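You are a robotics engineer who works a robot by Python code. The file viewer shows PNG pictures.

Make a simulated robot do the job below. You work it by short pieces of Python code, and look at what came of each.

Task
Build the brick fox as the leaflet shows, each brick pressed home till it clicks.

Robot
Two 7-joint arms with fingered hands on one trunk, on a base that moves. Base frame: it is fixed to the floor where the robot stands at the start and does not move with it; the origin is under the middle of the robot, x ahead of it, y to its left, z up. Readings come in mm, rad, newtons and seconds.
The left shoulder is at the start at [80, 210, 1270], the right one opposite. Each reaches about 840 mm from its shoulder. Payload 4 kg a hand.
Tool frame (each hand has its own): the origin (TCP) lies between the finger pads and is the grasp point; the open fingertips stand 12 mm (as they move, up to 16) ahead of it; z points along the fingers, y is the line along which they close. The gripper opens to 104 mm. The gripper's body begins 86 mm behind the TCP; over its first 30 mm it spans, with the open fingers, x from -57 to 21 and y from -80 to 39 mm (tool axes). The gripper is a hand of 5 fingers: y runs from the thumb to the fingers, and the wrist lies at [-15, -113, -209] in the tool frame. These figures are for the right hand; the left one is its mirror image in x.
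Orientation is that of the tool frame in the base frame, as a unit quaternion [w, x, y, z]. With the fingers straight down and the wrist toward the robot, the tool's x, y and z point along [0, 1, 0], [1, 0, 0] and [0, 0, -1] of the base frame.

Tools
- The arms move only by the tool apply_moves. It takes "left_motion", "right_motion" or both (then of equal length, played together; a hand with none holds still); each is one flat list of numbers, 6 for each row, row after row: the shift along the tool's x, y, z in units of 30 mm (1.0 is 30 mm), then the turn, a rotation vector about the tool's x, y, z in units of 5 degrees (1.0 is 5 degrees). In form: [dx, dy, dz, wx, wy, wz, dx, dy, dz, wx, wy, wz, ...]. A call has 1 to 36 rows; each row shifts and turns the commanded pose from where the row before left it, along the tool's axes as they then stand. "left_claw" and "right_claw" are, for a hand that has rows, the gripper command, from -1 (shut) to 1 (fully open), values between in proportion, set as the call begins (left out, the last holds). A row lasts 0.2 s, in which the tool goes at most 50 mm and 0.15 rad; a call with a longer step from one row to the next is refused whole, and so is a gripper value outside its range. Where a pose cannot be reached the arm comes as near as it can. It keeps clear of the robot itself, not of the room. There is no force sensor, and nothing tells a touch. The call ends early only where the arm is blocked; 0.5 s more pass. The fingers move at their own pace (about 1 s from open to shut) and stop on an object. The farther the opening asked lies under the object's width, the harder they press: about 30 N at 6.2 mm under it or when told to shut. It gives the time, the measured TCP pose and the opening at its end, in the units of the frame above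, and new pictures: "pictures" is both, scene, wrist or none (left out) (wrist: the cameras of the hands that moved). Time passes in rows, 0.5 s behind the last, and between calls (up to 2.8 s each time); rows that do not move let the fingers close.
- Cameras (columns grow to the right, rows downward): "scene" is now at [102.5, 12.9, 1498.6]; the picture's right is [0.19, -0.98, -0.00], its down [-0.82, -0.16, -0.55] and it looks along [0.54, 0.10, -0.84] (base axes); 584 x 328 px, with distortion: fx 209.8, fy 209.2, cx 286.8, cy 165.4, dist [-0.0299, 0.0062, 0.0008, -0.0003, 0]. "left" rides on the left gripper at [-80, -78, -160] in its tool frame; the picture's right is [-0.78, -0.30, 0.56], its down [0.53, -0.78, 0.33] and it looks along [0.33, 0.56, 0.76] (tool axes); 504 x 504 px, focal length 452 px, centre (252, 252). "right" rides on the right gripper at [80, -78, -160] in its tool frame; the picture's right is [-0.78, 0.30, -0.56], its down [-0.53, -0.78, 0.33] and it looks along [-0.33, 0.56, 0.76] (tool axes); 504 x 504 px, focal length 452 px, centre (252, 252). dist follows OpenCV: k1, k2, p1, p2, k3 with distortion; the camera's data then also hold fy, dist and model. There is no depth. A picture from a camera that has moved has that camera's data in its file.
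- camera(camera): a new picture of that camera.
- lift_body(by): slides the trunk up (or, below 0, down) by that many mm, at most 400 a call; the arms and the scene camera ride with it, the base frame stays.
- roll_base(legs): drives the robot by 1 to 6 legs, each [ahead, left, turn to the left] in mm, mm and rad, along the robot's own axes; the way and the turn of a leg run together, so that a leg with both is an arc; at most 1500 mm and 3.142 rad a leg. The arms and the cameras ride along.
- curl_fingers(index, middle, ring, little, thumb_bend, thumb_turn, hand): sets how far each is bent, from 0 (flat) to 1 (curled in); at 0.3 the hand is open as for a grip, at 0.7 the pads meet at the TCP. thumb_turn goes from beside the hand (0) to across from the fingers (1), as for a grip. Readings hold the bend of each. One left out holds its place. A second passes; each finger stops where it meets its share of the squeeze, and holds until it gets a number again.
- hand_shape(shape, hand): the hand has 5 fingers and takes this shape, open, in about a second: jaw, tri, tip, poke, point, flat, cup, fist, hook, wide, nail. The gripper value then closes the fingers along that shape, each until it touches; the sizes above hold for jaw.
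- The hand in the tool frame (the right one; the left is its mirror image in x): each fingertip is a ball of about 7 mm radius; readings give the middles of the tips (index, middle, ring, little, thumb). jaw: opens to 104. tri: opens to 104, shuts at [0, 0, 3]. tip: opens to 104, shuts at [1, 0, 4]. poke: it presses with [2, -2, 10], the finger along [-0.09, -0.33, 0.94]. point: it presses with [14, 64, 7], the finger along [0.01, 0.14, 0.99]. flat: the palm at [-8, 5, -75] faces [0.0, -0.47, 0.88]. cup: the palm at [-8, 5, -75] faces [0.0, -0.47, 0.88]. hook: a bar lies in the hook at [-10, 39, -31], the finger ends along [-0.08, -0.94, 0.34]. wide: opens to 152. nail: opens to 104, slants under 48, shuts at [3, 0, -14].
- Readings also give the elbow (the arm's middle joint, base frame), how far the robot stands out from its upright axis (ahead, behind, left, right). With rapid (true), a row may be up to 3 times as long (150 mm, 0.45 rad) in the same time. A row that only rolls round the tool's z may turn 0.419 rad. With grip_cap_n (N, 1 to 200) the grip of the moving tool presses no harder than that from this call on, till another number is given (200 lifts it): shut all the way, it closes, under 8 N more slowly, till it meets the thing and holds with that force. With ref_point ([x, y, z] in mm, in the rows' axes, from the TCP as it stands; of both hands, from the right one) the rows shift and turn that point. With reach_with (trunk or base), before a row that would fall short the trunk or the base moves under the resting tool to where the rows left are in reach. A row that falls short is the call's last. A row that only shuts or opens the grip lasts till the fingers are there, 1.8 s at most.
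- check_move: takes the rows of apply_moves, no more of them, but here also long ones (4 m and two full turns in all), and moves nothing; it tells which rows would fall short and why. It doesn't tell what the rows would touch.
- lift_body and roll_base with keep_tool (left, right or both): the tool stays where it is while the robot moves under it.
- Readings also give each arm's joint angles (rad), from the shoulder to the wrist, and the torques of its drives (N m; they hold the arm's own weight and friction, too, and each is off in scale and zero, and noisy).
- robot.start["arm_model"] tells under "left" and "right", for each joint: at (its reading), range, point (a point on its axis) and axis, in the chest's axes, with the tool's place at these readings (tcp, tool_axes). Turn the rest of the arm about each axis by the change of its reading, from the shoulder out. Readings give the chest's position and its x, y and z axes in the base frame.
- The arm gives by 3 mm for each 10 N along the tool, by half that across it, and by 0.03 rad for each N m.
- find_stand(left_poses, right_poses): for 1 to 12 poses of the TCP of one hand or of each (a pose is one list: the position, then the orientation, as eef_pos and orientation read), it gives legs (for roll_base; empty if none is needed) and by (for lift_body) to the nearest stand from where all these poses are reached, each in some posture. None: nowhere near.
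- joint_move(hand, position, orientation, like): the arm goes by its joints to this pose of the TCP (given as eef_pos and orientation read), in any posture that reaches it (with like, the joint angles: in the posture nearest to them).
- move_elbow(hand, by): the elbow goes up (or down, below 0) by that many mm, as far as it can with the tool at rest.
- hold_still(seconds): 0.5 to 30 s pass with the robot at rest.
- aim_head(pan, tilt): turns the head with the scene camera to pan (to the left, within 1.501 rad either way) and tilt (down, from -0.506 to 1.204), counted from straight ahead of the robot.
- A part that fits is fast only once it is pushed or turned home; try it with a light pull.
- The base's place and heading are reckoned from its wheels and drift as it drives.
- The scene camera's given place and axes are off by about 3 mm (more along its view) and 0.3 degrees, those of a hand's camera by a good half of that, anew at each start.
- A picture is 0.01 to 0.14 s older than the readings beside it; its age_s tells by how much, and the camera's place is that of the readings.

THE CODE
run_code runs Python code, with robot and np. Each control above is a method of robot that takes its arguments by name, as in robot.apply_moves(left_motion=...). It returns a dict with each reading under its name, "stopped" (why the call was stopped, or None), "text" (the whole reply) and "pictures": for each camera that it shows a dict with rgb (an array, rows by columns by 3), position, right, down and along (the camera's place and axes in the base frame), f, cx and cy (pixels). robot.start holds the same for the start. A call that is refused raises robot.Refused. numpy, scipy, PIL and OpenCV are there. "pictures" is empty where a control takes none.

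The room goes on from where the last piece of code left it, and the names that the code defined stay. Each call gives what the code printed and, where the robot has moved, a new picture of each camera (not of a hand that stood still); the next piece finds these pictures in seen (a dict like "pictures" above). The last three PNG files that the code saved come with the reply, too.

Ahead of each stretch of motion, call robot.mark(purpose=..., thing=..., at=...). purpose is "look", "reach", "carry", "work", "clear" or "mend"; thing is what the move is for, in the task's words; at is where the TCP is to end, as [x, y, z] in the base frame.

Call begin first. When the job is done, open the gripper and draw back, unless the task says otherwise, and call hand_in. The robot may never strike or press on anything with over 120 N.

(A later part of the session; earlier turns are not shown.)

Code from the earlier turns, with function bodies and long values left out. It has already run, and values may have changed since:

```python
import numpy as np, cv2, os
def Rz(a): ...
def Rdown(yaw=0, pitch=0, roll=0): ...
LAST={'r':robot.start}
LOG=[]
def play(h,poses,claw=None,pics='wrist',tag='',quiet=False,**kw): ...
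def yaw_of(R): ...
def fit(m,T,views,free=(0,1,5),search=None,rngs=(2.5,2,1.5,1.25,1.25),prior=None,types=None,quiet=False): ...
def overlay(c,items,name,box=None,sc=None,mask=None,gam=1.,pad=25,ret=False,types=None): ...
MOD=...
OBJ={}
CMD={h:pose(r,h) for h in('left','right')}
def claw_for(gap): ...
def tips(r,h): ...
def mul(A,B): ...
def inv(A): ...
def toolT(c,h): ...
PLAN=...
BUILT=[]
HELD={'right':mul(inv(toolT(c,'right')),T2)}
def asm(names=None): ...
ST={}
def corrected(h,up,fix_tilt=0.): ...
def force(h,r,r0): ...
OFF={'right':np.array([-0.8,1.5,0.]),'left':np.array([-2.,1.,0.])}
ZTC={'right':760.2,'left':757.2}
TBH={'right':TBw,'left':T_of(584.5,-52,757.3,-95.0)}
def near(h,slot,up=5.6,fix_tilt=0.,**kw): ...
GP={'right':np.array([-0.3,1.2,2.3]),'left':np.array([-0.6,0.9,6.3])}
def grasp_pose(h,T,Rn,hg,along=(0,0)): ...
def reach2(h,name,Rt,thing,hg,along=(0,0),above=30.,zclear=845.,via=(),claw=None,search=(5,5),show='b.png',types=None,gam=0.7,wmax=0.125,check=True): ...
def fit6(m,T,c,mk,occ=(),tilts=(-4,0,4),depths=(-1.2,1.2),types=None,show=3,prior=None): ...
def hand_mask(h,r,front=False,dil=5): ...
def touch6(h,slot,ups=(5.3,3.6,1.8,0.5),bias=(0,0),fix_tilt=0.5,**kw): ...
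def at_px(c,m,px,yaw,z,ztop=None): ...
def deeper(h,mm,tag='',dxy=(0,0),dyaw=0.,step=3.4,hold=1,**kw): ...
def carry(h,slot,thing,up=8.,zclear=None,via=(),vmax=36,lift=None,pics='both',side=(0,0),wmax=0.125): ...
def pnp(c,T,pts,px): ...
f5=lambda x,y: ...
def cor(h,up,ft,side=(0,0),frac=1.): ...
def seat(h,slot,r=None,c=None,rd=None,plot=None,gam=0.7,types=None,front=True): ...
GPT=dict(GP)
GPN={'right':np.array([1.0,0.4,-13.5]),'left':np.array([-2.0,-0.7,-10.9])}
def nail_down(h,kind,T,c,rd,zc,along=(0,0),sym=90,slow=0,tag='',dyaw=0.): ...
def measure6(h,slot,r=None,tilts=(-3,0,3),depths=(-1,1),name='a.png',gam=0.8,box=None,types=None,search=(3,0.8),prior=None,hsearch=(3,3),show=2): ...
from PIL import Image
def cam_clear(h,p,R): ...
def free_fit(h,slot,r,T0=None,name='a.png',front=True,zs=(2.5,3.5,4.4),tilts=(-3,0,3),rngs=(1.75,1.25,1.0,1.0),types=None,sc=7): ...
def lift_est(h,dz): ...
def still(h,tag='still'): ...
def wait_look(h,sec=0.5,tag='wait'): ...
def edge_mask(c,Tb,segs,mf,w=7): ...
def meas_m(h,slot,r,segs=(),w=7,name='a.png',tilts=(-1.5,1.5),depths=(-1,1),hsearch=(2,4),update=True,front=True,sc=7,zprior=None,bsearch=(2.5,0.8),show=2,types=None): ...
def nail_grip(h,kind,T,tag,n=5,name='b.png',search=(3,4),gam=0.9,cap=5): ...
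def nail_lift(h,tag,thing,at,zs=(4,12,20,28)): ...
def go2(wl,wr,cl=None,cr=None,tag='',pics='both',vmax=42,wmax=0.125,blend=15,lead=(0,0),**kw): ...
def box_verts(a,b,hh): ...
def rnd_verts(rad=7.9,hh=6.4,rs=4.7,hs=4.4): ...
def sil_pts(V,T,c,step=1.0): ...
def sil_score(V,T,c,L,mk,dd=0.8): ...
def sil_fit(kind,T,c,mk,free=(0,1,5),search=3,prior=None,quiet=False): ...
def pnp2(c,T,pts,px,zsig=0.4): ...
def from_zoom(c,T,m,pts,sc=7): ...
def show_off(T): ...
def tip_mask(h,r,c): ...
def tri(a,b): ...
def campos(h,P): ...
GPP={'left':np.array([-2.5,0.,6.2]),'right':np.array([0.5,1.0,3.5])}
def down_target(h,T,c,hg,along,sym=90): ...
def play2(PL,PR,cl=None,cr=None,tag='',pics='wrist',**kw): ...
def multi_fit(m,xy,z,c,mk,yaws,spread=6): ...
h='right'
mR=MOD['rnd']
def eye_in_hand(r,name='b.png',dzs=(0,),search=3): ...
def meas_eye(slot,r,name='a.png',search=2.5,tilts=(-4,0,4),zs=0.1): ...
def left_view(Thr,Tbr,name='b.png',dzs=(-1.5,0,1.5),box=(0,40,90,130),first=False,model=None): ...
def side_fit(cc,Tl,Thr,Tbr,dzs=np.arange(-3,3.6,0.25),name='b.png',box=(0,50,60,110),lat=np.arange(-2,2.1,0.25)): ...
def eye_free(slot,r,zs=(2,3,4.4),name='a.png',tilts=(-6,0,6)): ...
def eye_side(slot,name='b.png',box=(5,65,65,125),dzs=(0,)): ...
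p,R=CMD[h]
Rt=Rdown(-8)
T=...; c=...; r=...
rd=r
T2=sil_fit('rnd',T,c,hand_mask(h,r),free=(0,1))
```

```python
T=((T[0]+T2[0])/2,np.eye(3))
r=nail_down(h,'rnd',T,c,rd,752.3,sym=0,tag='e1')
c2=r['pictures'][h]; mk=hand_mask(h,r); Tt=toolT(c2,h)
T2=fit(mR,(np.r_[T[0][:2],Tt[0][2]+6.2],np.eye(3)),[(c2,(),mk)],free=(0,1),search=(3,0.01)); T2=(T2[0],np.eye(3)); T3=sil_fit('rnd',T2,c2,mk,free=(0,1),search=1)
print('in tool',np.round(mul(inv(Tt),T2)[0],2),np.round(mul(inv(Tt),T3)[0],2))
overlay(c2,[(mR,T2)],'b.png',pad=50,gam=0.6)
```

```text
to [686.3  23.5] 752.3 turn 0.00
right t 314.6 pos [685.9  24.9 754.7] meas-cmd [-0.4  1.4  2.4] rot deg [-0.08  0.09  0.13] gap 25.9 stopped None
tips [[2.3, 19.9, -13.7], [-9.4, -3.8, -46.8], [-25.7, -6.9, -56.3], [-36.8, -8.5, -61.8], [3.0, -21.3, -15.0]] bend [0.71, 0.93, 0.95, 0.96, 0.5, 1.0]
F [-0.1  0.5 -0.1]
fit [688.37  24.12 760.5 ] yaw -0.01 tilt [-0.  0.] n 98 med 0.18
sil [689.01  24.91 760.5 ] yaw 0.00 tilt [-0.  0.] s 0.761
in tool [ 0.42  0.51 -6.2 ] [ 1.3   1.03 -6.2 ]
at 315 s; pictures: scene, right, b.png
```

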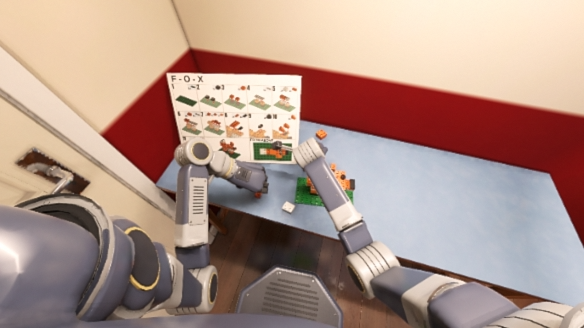

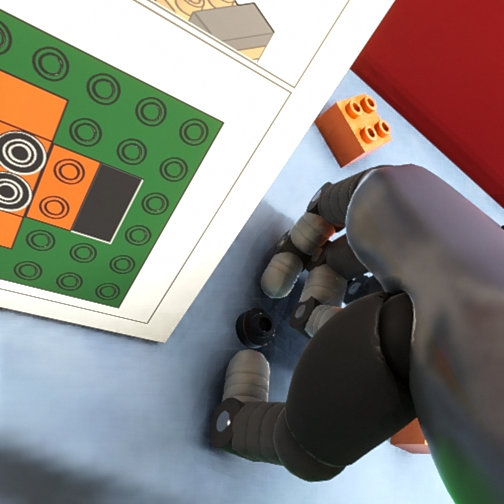

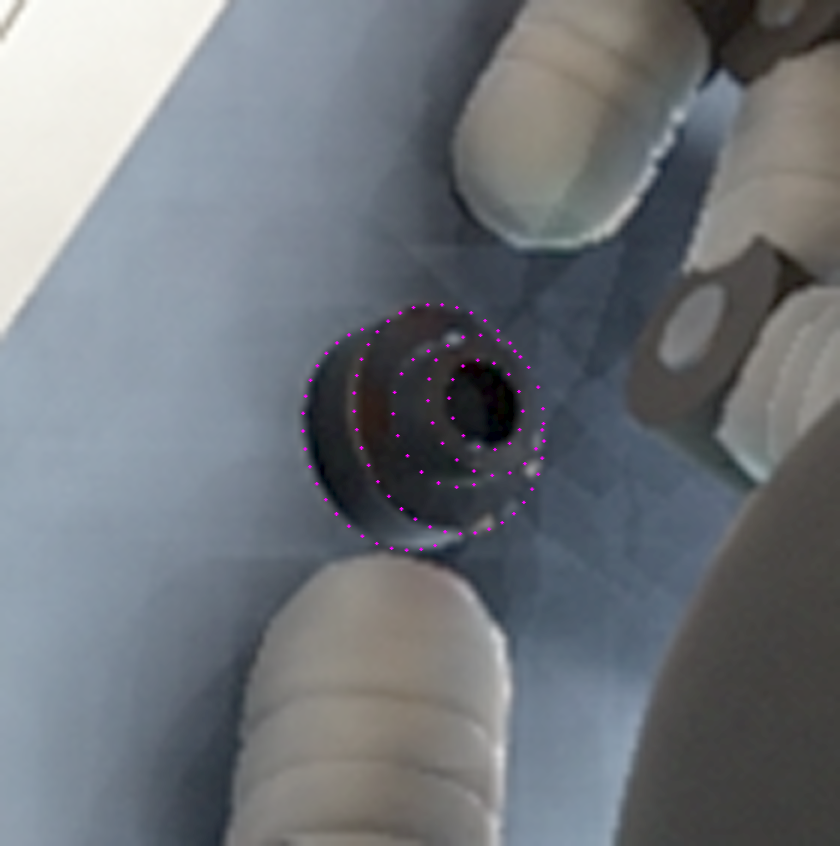

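```python
p,R=CMD[h]; q=p+[0,0,-1.2]
r=play(h,[(q,R)]*6,claw=-1,tag='e1_grip',grip_cap_n=5); tips(r,h); print('F',force(h,r,rd))
c2=r['pictures'][h]; mk=hand_mask(h,r); Tt=toolT(c2,h)
T3=fit(mR,mul(Tt,(np.array([1.2,0.8,-6.4]),Tt[1].T)),[(c2,(),mk)],free=(0,1),search=(3,0.01)); HELD[h]=mul(inv(Tt),T3); print('in tool',np.round(HELD[h][0],2))
overlay(c2,[(mR,T3)],'a.png',pad=40,gam=0.6)
if 8<r[h+'_finger_gap']<14:
    r=nail_lift(h,'e1','black round plate (eye)',[562,-85,860],zs=(4,12,20,28))
    HELD[h]=(np.r_[HELD[h][0][:2],-4.5],HELD[h][1])
    Tt,o=eye_in_hand(r,search=4)
```

```text
right t 316.3 pos [685.9  24.1 753.4] meas-cmd [-0.4  0.6  2.3] rot deg [0.   0.   0.13] gap 10.5 stopped None
tips [[3.4, 12.5, -13.5], [-8.9, -3.3, -55.0], [-25.0, -7.2, -60.7], [-35.6, -7.8, -67.5], [2.8, -13.5, -15.2]] bend [0.74, 0.97, 0.99, 1.0, 0.5, 1.0]
F [ 1.5  0.6 -2.4]
fit [688.09  24.37 759.93] yaw 0.01 tilt [-0.  0.] n 58 med 0.14
in tool [-0.57  0.73 -6.4 ]
right t 317.4 pos [685.2  24.3 779.9] meas-cmd [-1.1  0.8  0.8] rot deg [0.   0.   0.13] gap 10.4 stopped None
tips [[3.9, 12.3, -13.6], [-9.0, -3.5, -58.1], [-25.6, -5.7, -64.0], [-37.3, -6.5, -68.7], [2.2, -14.6, -14.8]] bend [0.74, 1.0, 1.0, 1.0, 0.5, 1.0]
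0 s 3.40 in tool [-0.52  0.21 -4.55] axis in tool [ 0.044 -0.048 -0.998] gap 10.4
at 317 s; pictures: scene, right, a.png, b.png
```

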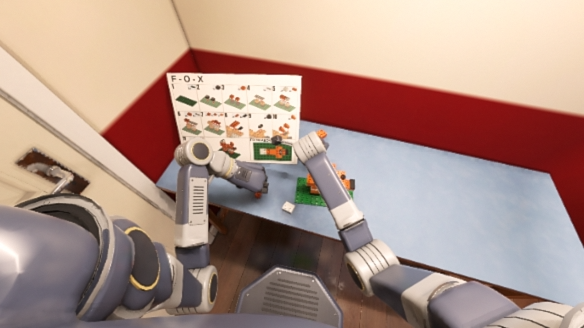

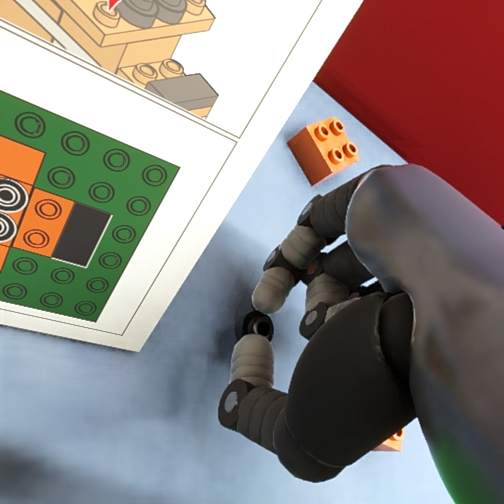

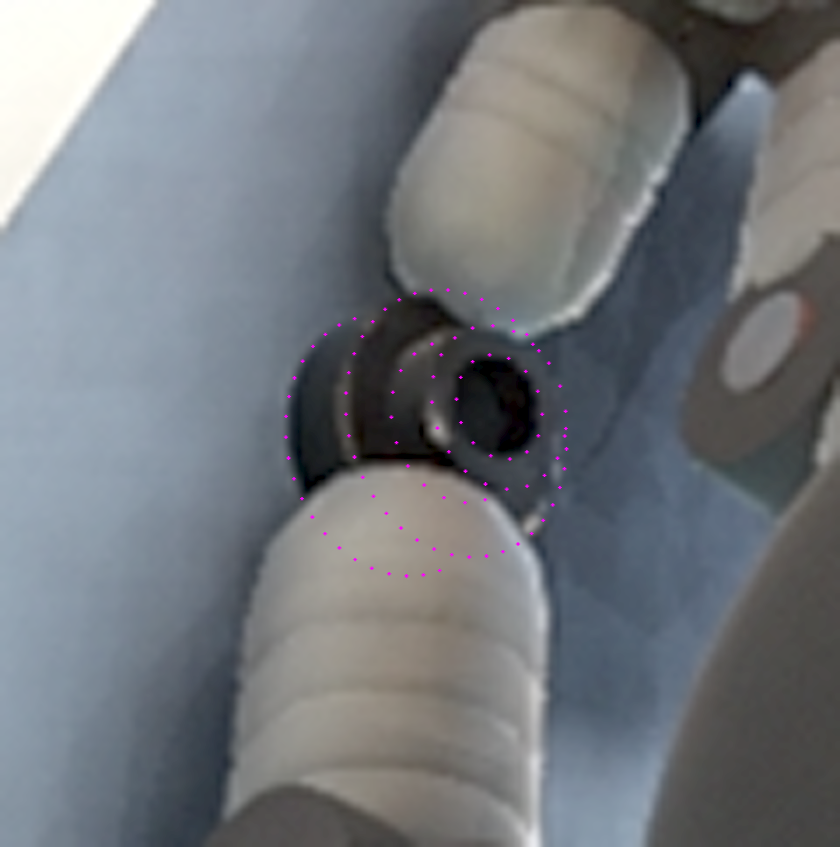

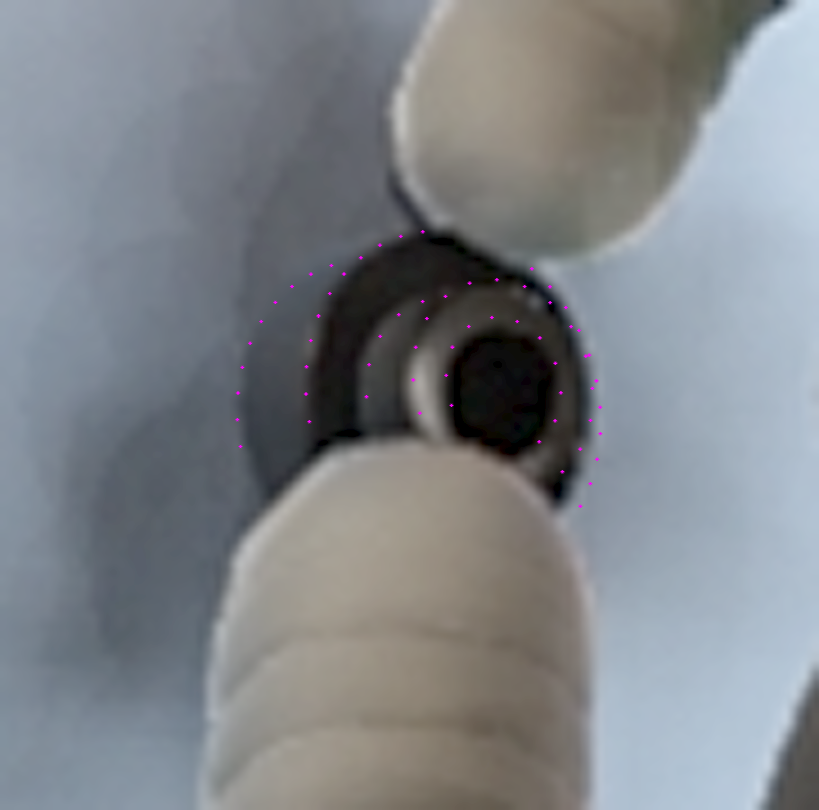

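```python
TBH['right']=(np.array([569.2,-41.0,760.6]),Rz(-87.1)); ST['TBright']=TBH['right']
Rtool=Rdown(-87.1+180); HELD[h]=(np.array([-0.5,0.2,-4.5]),Rtool.T@TBH[h][1])
p,R=CMD[h]
r=carry(h,'eyeN','black round plate (eye)',up=9,zclear=890,lift=795,via=[((686,-12,850),Rdown(-4)),((650,-72,890),Rdown(45))],vmax=36,side=(0,-3.5))
meas_eye('eyeN',r,search=1.2)
cc,Tl=left_view(ST['Th'],ST['Tb'],dzs=(0,),box=(5,45,65,105))
```

```text
right t 321.6 pos [561.8 -82.2 867. ] meas-cmd [ 1.4  0.4 -0.5] rot deg [-0.12  0.23 -0.04] gap 10.4 stopped None
tips [[3.9, 12.3, -13.6], [-9.0, -3.5, -58.1], [-25.6, -5.7, -64.0], [-37.3, -6.5, -68.7], [2.2, -14.6, -14.8]] bend [0.74, 1.0, 1.0, 1.0, 0.5, 1.0]
base [570.75 -42.96 760.94] -87.06 s 4.11 | in hand [ 0.46  0.27 -4.51] | off (fox axes) [-3.28 -3.76  9.36] tilt [4.53 3.12] s 1.64
fit [565.75 -45.32 758.66] yaw -87.36 tilt [0.28 0.43] n 3983 med 0.20
at 322 s; pictures: scene, right, a.png, b.png
```

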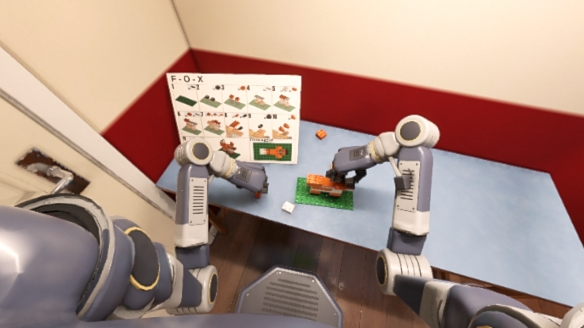

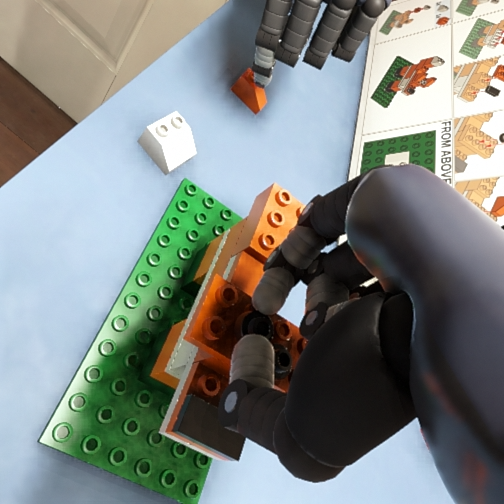

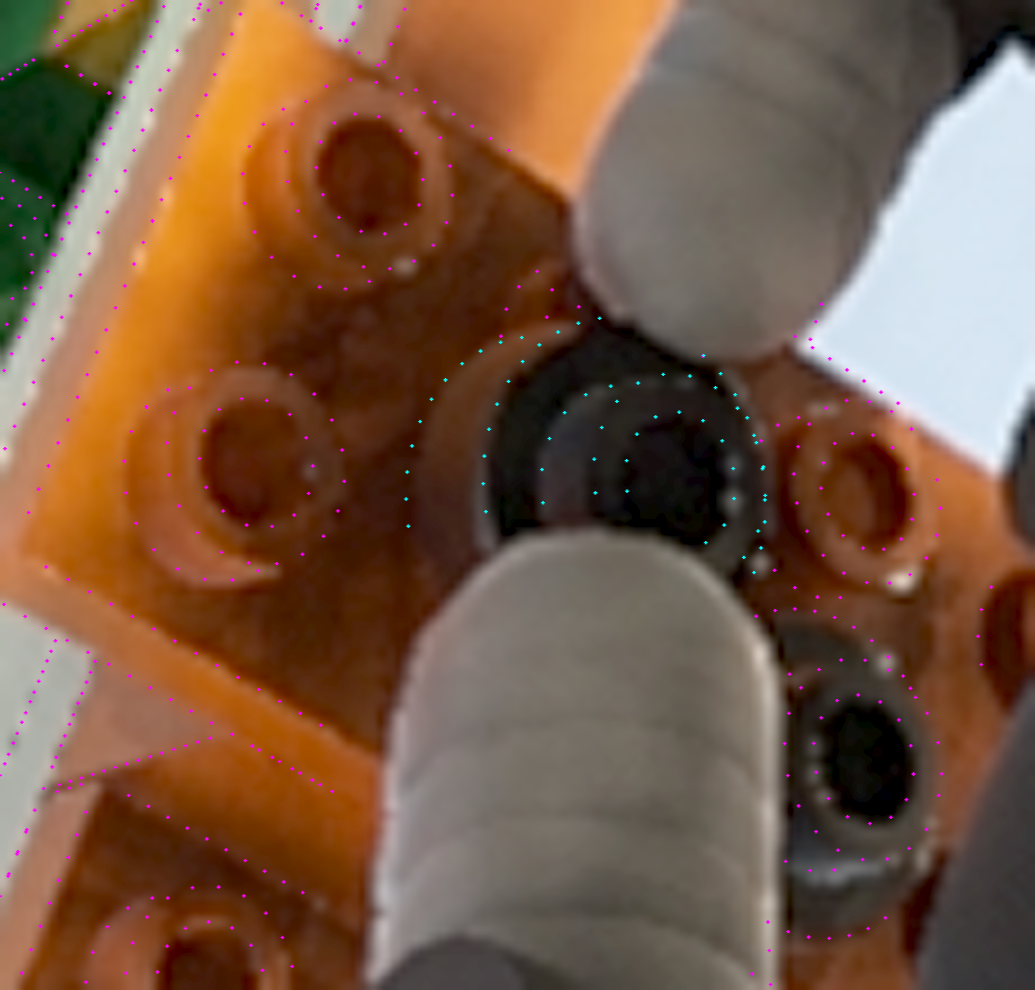

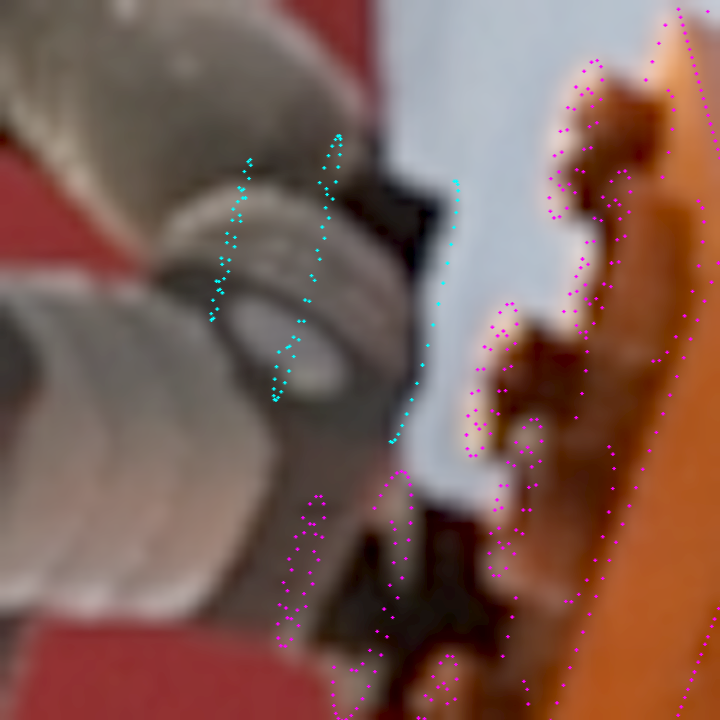

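```python
lift_est(h,0.3)
r=play(h,[cor(h,8,0.4,(0,-2.0)),cor(h,6.2,0.4,(0,-1.3)),cor(h,5.2,0.4,(0,-0.8))],tag='eyeN_near'); tips(r,h)
meas_eye('eyeN',r,search=0,tilts=(-2,2))
cc,Tl=left_view(ST['Th'],ST['Tb'],dzs=(0,),box=(5,45,65,105))
```

```text
d [-3.98  2.92  9.7 ]
right t 322.5 pos [565.4 -86.3 862.8] meas-cmd [ 1.7 -0.6 -0.2] rot deg [ 0.36 -0.05 -0.03] gap 10.4 stopped None
tips [[4.0, 11.2, -14.6], [-9.0, -3.5, -58.1], [-25.6, -5.7, -64.0], [-37.3, -6.5, -68.7], [2.2, -14.6, -14.8]] bend [0.74, 1.0, 1.0, 1.0, 0.5, 1.0]
base [569.74 -42.99 761.01] -87.04 s 4.25 | in hand [ 0.92  0.13 -4.82] | off (fox axes) [ 0.87 -1.2   4.13] tilt [2.52 3.43] s 1.32
fit [565.8 -45.3 758.7] yaw -87.36 tilt [0.29 0.44] n 3982 med 0.20
at 323 s; pictures: scene, right, a.png, b.png
```

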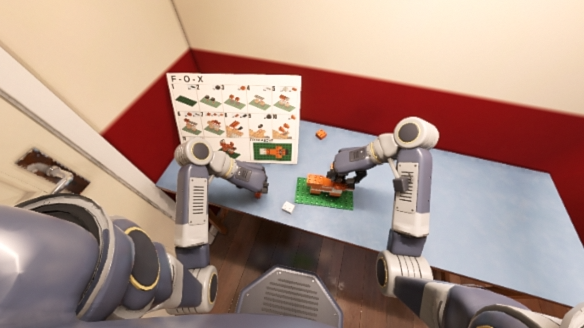

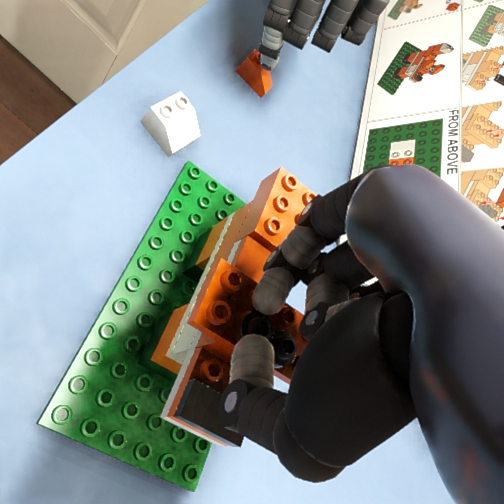

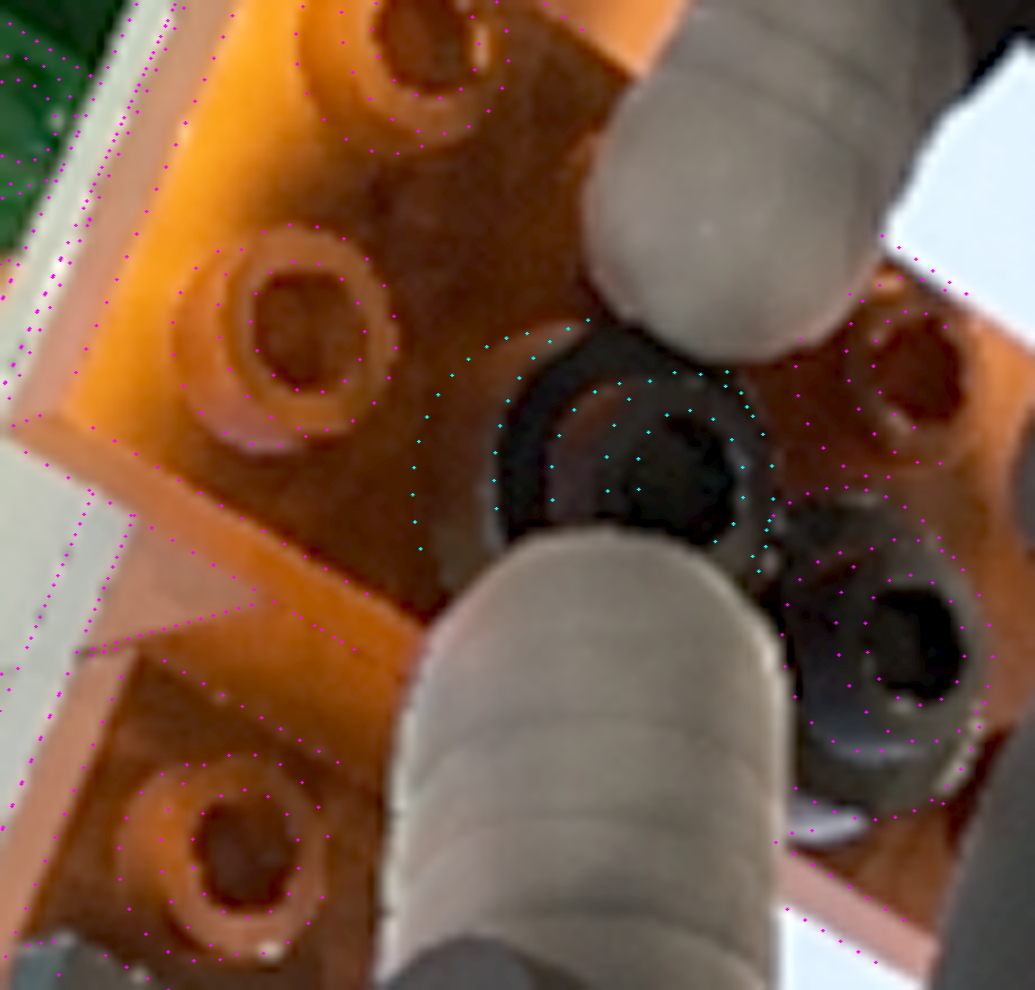

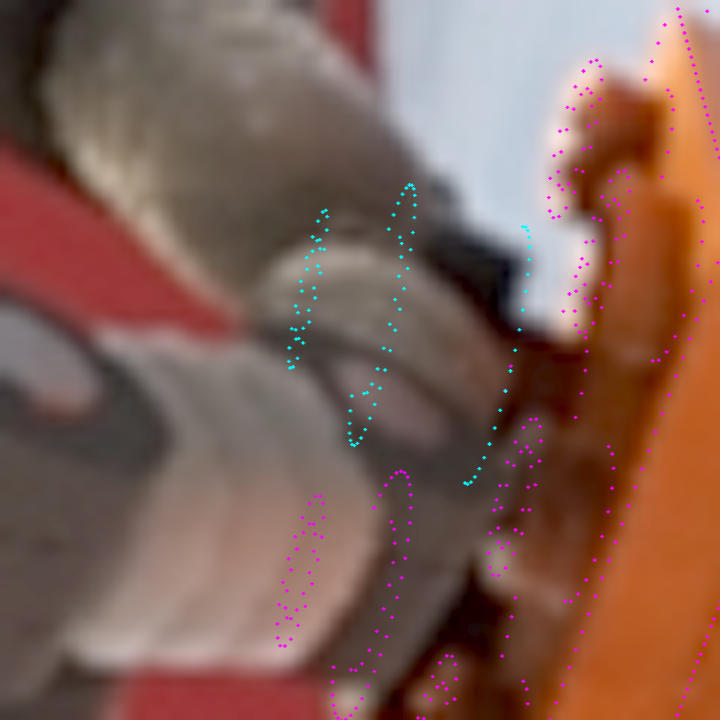

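```python
robot.mark(purpose='work',thing='black round plate (eye)',at=corrected(h,0)[0].tolist())
ST['r0']=LAST['r']; p,R=CMD[h]; sv=ST['Tb'][1]@np.array([-0.95,1.3,0])
r=play(h,[(p+sv*0.6+[0,0,-0.1],R),(p+sv+[0,0,-0.6],R),(p+sv+[0,0,-1.5],R),(p+sv+[0,0,-2.4],R)],tag='eyeN_touch'); print('F',force(h,r,ST['r0'])); tips(r,h)
meas_eye('eyeN',r,search=0,tilts=(-2,2))
cc,Tl=left_view(ST['Th'],ST['Tb'],dzs=(0,),box=(5,45,65,105))
```

```text
right t 323.5 pos [565.6 -84.5 862.7] meas-cmd [0.6 0.1 2.1] rot deg [ 0.24 -0.17 -0.03] gap 10.5 stopped None
F [-0.1 -0.3 -4.7]
tips [[3.9, 12.6, -14.3], [-9.0, -3.5, -58.1], [-25.6, -5.7, -64.0], [-37.3, -6.5, -68.7], [2.2, -14.6, -14.8]] bend [0.74, 1.0, 1.0, 1.0, 0.5, 1.0]
base [571.02 -41.02 760.27] -87.13 s 4.09 | in hand [ 1.06 -0.12 -4.83] | off (fox axes) [ 0.63 -1.46  4.43] tilt [1.8 4.9] s 1.26
fit [566.05 -43.74 758.71] yaw -87.35 tilt [0.26 0.45] n 3966 med 0.20
at 324 s; pictures: scene, a.png, b.png
```

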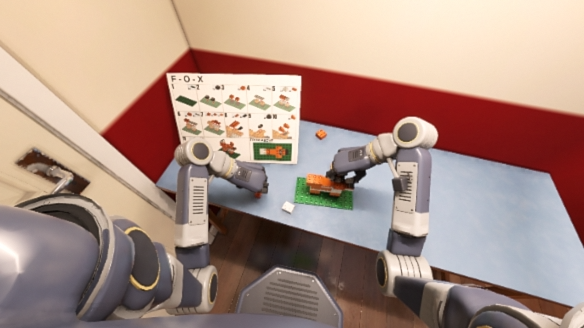

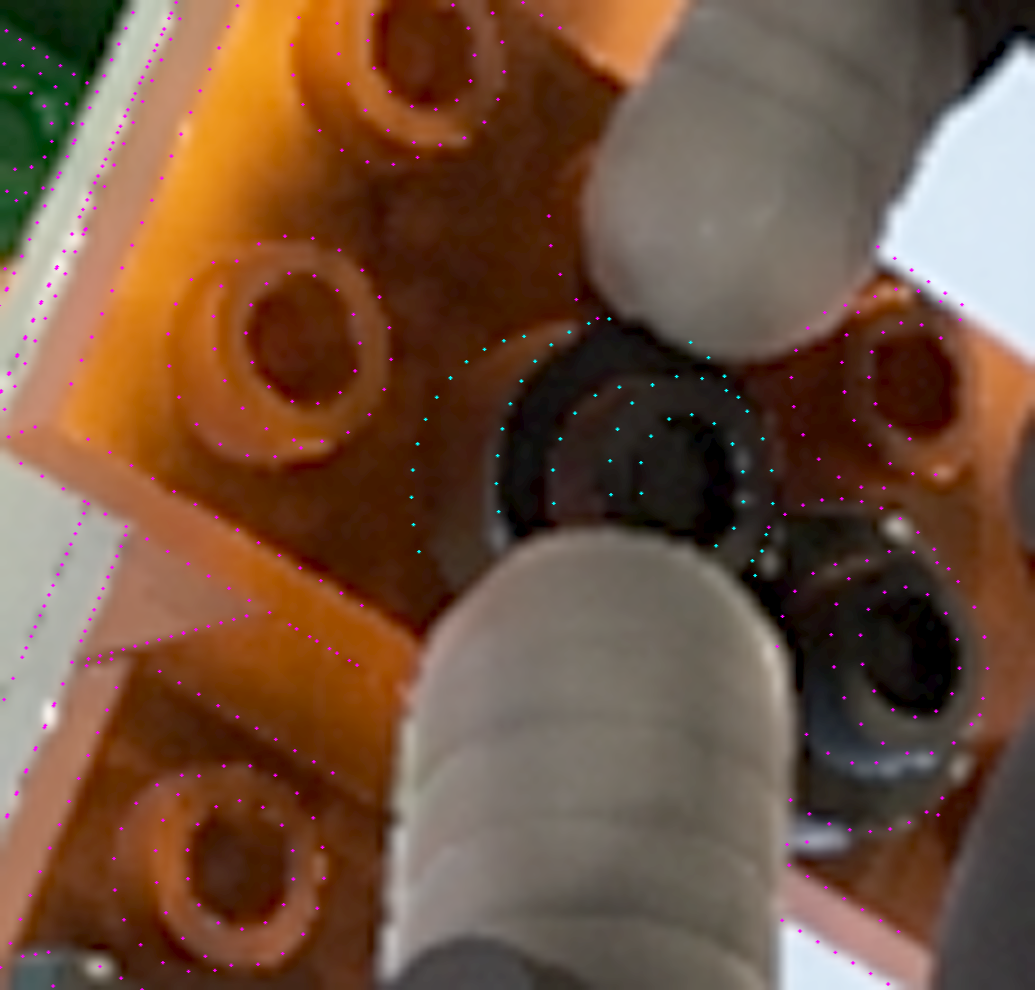

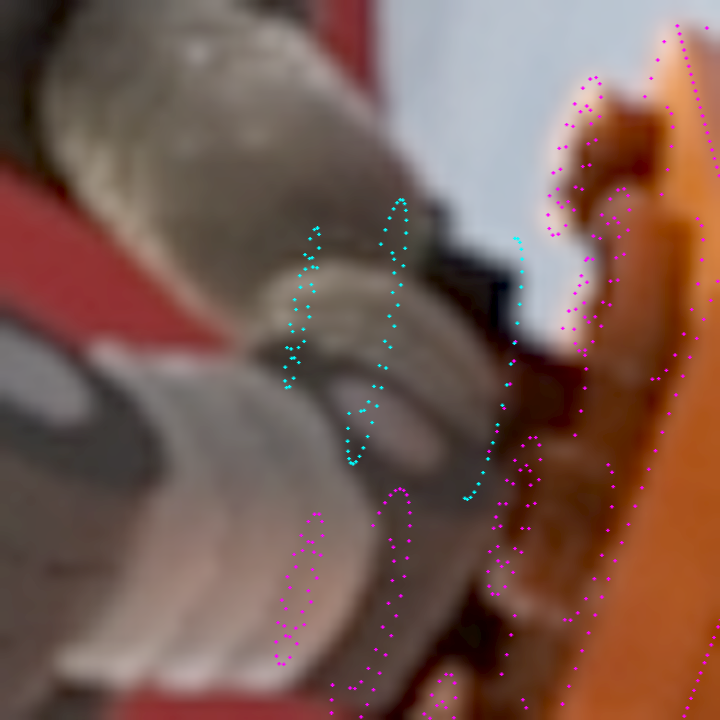

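```python
import inspect
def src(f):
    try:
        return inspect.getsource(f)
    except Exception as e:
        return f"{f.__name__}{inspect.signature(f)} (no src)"
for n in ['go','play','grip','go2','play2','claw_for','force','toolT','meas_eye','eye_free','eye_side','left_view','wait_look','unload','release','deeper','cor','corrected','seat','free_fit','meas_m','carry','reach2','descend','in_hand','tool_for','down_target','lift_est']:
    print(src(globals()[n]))
print(h, CMD, ST.keys(), BUILT)
```

```text
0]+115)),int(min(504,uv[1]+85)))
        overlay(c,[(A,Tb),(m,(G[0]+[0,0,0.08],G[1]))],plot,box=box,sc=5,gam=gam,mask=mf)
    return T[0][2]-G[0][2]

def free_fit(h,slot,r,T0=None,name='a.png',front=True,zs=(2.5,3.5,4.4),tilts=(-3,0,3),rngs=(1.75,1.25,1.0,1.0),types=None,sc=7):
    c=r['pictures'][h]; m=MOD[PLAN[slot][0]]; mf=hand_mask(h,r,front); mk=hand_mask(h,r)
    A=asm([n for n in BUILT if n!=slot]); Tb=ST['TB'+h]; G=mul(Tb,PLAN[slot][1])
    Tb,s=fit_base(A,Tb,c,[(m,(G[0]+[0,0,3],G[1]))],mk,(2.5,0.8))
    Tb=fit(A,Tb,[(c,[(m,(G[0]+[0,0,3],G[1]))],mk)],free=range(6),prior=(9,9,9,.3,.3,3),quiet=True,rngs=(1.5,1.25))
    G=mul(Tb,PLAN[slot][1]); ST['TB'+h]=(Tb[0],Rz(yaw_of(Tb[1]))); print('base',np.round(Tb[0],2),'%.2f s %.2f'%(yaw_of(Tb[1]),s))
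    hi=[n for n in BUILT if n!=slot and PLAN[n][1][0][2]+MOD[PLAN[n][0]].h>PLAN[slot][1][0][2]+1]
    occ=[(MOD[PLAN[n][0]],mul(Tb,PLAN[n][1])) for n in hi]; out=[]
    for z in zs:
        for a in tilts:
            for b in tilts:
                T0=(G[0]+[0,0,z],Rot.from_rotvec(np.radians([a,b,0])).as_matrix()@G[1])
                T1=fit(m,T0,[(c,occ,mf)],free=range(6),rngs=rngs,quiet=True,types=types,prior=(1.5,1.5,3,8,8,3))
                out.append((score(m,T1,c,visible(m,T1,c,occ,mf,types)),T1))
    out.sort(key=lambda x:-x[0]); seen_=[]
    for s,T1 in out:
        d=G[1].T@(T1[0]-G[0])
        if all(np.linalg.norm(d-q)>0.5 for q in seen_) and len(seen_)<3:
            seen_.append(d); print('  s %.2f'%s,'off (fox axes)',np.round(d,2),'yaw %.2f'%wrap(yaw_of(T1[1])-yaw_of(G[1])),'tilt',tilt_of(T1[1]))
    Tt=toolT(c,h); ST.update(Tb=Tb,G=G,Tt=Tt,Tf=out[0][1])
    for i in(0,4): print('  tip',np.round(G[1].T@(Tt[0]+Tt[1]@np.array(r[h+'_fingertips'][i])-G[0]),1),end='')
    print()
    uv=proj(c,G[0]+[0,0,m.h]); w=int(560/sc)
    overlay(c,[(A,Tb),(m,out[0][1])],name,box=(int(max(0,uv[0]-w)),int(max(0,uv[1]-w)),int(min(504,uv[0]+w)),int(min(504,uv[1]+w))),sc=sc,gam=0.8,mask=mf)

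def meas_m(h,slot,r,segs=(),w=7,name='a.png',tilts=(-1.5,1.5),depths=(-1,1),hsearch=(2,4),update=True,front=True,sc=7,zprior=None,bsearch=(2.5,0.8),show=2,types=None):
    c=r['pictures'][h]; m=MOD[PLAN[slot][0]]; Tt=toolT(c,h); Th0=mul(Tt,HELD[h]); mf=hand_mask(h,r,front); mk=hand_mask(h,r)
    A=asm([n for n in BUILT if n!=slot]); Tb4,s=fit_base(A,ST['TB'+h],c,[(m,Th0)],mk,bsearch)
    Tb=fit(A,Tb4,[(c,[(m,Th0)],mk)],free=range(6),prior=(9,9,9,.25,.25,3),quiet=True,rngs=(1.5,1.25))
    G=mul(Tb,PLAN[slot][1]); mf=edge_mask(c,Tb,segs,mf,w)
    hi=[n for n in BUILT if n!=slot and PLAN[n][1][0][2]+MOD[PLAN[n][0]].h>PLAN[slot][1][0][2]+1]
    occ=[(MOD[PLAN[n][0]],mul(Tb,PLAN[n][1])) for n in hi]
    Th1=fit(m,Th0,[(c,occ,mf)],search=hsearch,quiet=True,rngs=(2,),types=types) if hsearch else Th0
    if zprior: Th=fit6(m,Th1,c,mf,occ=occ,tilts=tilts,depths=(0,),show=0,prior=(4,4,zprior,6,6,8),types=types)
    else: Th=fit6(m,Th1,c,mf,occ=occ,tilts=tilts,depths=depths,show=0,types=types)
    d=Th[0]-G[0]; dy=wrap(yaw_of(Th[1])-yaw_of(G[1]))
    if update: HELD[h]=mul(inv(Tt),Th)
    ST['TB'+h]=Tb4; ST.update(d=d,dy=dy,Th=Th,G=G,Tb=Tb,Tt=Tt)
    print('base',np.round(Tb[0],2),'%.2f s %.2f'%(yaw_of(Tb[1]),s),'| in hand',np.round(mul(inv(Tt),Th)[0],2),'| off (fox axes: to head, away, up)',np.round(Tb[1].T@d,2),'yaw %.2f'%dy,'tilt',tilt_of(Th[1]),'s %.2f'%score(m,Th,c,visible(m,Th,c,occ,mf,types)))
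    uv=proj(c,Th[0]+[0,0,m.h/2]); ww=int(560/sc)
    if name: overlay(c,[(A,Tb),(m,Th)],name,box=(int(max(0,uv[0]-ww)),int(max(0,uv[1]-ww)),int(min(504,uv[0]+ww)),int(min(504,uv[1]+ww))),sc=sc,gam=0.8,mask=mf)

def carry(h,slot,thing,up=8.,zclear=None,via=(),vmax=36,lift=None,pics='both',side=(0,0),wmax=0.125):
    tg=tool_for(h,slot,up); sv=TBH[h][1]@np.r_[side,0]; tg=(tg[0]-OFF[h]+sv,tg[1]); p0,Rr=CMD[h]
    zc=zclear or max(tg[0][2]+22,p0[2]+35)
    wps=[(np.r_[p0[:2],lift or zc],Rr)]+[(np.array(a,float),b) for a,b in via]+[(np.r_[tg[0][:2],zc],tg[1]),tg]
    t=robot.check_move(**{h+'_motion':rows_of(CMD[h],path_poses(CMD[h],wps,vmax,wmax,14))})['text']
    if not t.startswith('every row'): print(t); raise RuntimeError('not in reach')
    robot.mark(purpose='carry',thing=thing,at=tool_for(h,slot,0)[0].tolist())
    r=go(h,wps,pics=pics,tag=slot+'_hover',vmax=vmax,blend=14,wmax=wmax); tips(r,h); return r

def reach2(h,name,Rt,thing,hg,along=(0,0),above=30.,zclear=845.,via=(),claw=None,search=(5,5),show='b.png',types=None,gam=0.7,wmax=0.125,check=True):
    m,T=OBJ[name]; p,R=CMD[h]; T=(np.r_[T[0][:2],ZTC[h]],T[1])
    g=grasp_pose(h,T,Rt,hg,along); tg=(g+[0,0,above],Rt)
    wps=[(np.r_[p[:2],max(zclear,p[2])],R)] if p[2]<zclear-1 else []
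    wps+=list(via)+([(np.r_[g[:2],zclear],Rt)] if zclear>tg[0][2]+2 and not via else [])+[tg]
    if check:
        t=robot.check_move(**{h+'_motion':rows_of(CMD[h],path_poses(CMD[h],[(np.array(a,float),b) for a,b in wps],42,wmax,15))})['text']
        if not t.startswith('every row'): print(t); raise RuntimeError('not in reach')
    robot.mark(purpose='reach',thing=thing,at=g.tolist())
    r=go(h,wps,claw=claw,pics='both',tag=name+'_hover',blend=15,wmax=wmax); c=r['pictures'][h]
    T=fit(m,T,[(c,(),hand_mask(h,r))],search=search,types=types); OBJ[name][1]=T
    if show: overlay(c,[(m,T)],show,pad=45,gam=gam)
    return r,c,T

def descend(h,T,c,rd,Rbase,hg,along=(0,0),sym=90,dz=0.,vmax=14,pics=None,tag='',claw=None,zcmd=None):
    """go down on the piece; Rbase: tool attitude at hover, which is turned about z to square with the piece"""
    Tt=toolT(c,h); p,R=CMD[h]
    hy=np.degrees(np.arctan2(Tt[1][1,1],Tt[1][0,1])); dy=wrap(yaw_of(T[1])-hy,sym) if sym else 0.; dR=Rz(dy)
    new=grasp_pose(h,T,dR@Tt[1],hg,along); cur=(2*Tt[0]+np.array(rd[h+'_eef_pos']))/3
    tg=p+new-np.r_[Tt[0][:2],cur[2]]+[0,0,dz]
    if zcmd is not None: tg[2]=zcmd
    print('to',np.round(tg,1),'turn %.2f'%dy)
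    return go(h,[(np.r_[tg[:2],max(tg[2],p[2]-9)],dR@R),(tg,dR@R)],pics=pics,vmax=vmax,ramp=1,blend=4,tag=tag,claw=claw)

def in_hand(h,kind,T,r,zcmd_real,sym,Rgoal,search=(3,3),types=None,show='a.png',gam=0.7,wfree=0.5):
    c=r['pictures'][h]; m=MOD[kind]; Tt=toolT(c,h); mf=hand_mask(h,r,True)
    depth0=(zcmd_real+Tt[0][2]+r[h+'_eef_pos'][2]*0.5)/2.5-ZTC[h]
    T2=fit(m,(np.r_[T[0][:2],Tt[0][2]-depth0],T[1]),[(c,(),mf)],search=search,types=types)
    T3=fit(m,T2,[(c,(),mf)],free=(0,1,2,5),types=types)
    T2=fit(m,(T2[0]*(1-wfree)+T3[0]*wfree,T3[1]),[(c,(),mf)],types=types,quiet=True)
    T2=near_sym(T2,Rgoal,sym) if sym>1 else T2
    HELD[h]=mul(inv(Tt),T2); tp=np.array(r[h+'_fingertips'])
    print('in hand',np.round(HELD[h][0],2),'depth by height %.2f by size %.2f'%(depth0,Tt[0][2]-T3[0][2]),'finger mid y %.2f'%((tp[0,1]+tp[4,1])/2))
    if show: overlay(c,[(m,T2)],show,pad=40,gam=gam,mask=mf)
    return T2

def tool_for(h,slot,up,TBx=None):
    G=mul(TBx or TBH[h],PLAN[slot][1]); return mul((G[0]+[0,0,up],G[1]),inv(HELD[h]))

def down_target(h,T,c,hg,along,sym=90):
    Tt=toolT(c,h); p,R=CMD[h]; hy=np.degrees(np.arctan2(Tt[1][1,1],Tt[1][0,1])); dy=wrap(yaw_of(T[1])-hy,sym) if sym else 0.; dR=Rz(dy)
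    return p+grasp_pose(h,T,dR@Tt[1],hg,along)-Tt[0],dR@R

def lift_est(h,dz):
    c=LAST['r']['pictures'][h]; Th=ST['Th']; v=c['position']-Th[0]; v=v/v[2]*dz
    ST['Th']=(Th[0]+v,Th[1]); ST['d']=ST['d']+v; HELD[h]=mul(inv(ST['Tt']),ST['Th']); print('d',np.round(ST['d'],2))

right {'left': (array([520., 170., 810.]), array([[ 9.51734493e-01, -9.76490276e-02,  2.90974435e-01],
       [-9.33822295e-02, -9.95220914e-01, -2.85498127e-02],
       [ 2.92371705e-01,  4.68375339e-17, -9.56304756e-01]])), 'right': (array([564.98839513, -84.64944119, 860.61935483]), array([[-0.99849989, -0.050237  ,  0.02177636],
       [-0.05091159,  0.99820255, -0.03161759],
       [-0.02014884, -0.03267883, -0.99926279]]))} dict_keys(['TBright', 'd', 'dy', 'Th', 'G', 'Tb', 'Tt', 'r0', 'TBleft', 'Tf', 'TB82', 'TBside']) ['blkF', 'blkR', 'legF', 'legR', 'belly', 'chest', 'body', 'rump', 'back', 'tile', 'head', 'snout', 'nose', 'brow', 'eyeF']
at 324 s; pictures: none, as the robot has not moved
```

```python
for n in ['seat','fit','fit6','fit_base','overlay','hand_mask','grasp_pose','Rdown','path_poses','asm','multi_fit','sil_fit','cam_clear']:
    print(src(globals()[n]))
print({k:(v[0],np.round(v[1][0],1).tolist(),round(yaw_of(v[1][1]),1)) for k,v in PLAN.items()})
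print(GP,GPT,GPN,GPP,OFF,ZTC)
```

```text
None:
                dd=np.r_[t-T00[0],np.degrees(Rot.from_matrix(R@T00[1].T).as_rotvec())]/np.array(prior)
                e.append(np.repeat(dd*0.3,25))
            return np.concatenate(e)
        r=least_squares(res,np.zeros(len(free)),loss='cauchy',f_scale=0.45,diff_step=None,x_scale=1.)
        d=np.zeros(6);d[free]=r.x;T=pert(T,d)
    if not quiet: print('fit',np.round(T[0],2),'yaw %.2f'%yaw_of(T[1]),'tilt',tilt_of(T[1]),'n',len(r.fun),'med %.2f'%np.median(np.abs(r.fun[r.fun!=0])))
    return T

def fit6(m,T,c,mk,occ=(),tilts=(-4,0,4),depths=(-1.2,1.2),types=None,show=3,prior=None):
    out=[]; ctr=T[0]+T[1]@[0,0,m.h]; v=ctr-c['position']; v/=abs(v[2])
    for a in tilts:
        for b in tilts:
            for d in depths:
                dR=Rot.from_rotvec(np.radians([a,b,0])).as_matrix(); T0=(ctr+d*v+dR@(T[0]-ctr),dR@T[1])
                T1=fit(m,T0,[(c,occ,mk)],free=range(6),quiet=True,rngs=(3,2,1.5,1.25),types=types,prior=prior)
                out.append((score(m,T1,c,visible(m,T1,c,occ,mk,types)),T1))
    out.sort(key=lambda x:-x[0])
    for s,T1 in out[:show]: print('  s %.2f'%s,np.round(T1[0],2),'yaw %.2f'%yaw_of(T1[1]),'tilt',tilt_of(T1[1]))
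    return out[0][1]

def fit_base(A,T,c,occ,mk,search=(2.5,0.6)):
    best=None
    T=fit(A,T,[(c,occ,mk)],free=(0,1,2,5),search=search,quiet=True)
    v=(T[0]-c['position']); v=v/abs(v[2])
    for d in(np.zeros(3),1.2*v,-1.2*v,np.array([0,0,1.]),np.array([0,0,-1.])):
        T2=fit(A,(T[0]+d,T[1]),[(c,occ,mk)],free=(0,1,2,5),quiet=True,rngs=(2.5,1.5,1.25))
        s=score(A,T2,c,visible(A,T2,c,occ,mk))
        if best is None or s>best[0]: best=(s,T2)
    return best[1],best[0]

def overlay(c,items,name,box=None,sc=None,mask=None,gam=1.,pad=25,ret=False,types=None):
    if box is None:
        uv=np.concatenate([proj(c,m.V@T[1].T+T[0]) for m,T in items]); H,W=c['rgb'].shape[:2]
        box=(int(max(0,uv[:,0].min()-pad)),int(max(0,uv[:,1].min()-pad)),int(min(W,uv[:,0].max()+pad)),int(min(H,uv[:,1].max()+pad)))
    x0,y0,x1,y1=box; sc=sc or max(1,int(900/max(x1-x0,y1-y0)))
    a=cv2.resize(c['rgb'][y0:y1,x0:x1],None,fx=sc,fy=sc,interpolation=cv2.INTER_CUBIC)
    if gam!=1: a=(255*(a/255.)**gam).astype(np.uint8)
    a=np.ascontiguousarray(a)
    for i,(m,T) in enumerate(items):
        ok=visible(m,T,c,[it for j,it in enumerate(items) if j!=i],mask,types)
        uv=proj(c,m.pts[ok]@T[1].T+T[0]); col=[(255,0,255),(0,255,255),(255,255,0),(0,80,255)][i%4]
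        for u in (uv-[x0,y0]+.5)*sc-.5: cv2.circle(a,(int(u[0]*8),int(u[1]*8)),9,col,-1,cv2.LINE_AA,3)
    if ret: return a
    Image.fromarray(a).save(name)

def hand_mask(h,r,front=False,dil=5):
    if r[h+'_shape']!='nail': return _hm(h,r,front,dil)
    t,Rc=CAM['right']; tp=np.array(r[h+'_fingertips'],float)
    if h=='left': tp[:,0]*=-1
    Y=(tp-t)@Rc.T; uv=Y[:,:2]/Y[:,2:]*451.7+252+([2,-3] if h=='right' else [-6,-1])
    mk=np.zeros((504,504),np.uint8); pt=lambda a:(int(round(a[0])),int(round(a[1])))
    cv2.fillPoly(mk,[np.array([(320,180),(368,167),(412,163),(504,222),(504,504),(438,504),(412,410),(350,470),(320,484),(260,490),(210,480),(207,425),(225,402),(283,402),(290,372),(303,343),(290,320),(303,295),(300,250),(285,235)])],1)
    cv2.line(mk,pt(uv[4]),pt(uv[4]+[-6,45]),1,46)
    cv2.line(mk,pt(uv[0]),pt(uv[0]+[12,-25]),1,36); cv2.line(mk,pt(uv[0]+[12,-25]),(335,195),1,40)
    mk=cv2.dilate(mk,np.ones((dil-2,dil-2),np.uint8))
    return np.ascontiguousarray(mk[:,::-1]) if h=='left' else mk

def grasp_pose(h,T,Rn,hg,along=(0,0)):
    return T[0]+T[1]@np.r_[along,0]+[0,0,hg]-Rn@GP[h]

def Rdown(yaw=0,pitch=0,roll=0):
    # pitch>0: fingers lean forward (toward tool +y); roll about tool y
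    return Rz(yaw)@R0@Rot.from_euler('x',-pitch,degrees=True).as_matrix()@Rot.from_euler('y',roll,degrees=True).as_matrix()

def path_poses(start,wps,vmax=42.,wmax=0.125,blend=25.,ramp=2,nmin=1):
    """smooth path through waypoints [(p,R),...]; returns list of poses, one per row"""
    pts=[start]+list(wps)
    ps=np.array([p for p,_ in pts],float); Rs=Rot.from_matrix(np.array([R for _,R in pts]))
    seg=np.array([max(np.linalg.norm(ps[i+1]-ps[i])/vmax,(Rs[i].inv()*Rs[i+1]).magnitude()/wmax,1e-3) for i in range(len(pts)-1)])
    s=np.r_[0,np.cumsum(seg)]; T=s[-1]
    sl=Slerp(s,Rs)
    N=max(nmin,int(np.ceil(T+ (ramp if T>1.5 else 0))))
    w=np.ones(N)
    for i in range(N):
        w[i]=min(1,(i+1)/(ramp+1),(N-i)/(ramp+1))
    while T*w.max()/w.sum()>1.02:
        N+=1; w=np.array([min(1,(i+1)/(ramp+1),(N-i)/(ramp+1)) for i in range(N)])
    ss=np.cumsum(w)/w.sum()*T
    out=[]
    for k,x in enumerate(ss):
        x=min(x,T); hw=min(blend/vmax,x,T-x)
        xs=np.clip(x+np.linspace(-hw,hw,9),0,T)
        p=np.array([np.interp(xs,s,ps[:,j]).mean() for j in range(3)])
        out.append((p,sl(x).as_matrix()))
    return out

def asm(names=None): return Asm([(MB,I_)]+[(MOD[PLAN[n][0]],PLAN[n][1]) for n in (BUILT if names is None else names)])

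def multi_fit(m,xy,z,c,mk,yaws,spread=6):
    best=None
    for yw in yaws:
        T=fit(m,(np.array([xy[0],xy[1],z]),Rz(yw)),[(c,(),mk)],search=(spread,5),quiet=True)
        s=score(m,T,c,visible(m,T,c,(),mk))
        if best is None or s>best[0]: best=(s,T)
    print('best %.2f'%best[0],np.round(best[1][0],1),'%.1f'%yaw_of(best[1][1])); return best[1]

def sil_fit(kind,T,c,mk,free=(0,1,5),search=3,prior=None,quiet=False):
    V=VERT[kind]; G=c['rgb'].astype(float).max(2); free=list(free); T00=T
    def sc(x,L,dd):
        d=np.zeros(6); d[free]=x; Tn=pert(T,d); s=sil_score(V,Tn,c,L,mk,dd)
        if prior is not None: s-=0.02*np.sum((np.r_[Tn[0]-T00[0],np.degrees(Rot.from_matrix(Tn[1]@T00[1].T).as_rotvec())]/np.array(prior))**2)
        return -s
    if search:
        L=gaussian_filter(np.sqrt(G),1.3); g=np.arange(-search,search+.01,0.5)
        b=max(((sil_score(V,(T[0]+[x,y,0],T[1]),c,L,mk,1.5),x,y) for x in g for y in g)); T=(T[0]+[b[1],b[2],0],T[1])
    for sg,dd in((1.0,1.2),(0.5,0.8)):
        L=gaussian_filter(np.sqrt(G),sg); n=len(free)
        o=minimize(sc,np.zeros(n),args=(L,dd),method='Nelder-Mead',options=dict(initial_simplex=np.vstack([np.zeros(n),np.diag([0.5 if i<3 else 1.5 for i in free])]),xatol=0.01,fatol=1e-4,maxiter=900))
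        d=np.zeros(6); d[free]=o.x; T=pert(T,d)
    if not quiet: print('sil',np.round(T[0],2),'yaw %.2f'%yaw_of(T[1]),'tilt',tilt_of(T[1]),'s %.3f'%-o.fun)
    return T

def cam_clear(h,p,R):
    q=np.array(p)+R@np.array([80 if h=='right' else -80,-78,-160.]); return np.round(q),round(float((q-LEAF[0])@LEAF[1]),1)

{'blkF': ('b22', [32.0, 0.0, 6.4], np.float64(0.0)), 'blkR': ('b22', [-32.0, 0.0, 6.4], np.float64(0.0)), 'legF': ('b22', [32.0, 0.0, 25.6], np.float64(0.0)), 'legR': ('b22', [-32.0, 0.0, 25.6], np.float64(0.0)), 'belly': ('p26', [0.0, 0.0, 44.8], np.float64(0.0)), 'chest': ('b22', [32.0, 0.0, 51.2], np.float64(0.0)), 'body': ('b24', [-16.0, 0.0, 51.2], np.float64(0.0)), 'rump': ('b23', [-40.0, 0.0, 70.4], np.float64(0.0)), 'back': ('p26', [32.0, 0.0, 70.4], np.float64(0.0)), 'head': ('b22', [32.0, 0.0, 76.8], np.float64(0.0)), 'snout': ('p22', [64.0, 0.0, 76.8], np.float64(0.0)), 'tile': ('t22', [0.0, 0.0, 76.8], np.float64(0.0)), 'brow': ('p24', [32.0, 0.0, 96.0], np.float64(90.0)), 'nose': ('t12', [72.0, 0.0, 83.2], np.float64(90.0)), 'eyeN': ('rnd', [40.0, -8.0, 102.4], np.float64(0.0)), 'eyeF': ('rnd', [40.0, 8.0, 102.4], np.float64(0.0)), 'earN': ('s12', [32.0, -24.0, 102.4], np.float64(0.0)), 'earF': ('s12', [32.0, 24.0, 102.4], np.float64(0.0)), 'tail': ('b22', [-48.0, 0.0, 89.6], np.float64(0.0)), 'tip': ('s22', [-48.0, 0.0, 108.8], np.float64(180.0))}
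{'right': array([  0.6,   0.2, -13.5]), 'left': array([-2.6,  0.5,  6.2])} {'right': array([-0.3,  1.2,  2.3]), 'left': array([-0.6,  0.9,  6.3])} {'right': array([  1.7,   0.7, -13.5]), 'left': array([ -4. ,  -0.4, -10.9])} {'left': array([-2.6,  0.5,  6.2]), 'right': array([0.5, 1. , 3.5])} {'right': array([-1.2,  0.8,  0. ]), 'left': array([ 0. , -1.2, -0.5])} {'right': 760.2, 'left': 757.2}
at 324 s; pictures: none, as the robot has not moved
```

```python
r=LAST['r']
cs=robot.camera(camera='scene')['pictures']['scene']; cr=robot.camera(camera='right')['pictures']['right']
Image.fromarray(cv2.resize(cs['rgb'],None,fx=2,fy=2,interpolation=cv2.INTER_CUBIC)).save('s.png')
Image.fromarray(cv2.resize(cr['rgb'],None,fx=2,fy=2,interpolation=cv2.INTER_CUBIC)).save('c.png')
meas_eye('eyeN',r,search=0,tilts=(-2,2))
print(force(h,r,ST['r0']), r[h+'_eef_pos'], CMD[h][0])
```

```text
base [571.02 -41.02 760.27] -87.13 s 4.09 | in hand [ 0.96 -0.15 -4.8 ] | off (fox axes) [ 0.65 -1.36  4.41] tilt [1.77 4.33] s 1.30
[-0.1 -0.3 -4.7] [565.6, -84.5, 862.7] [564.98839513 -84.64944119 860.61935483]
at 324 s; pictures: s.png, c.png, a.png
```

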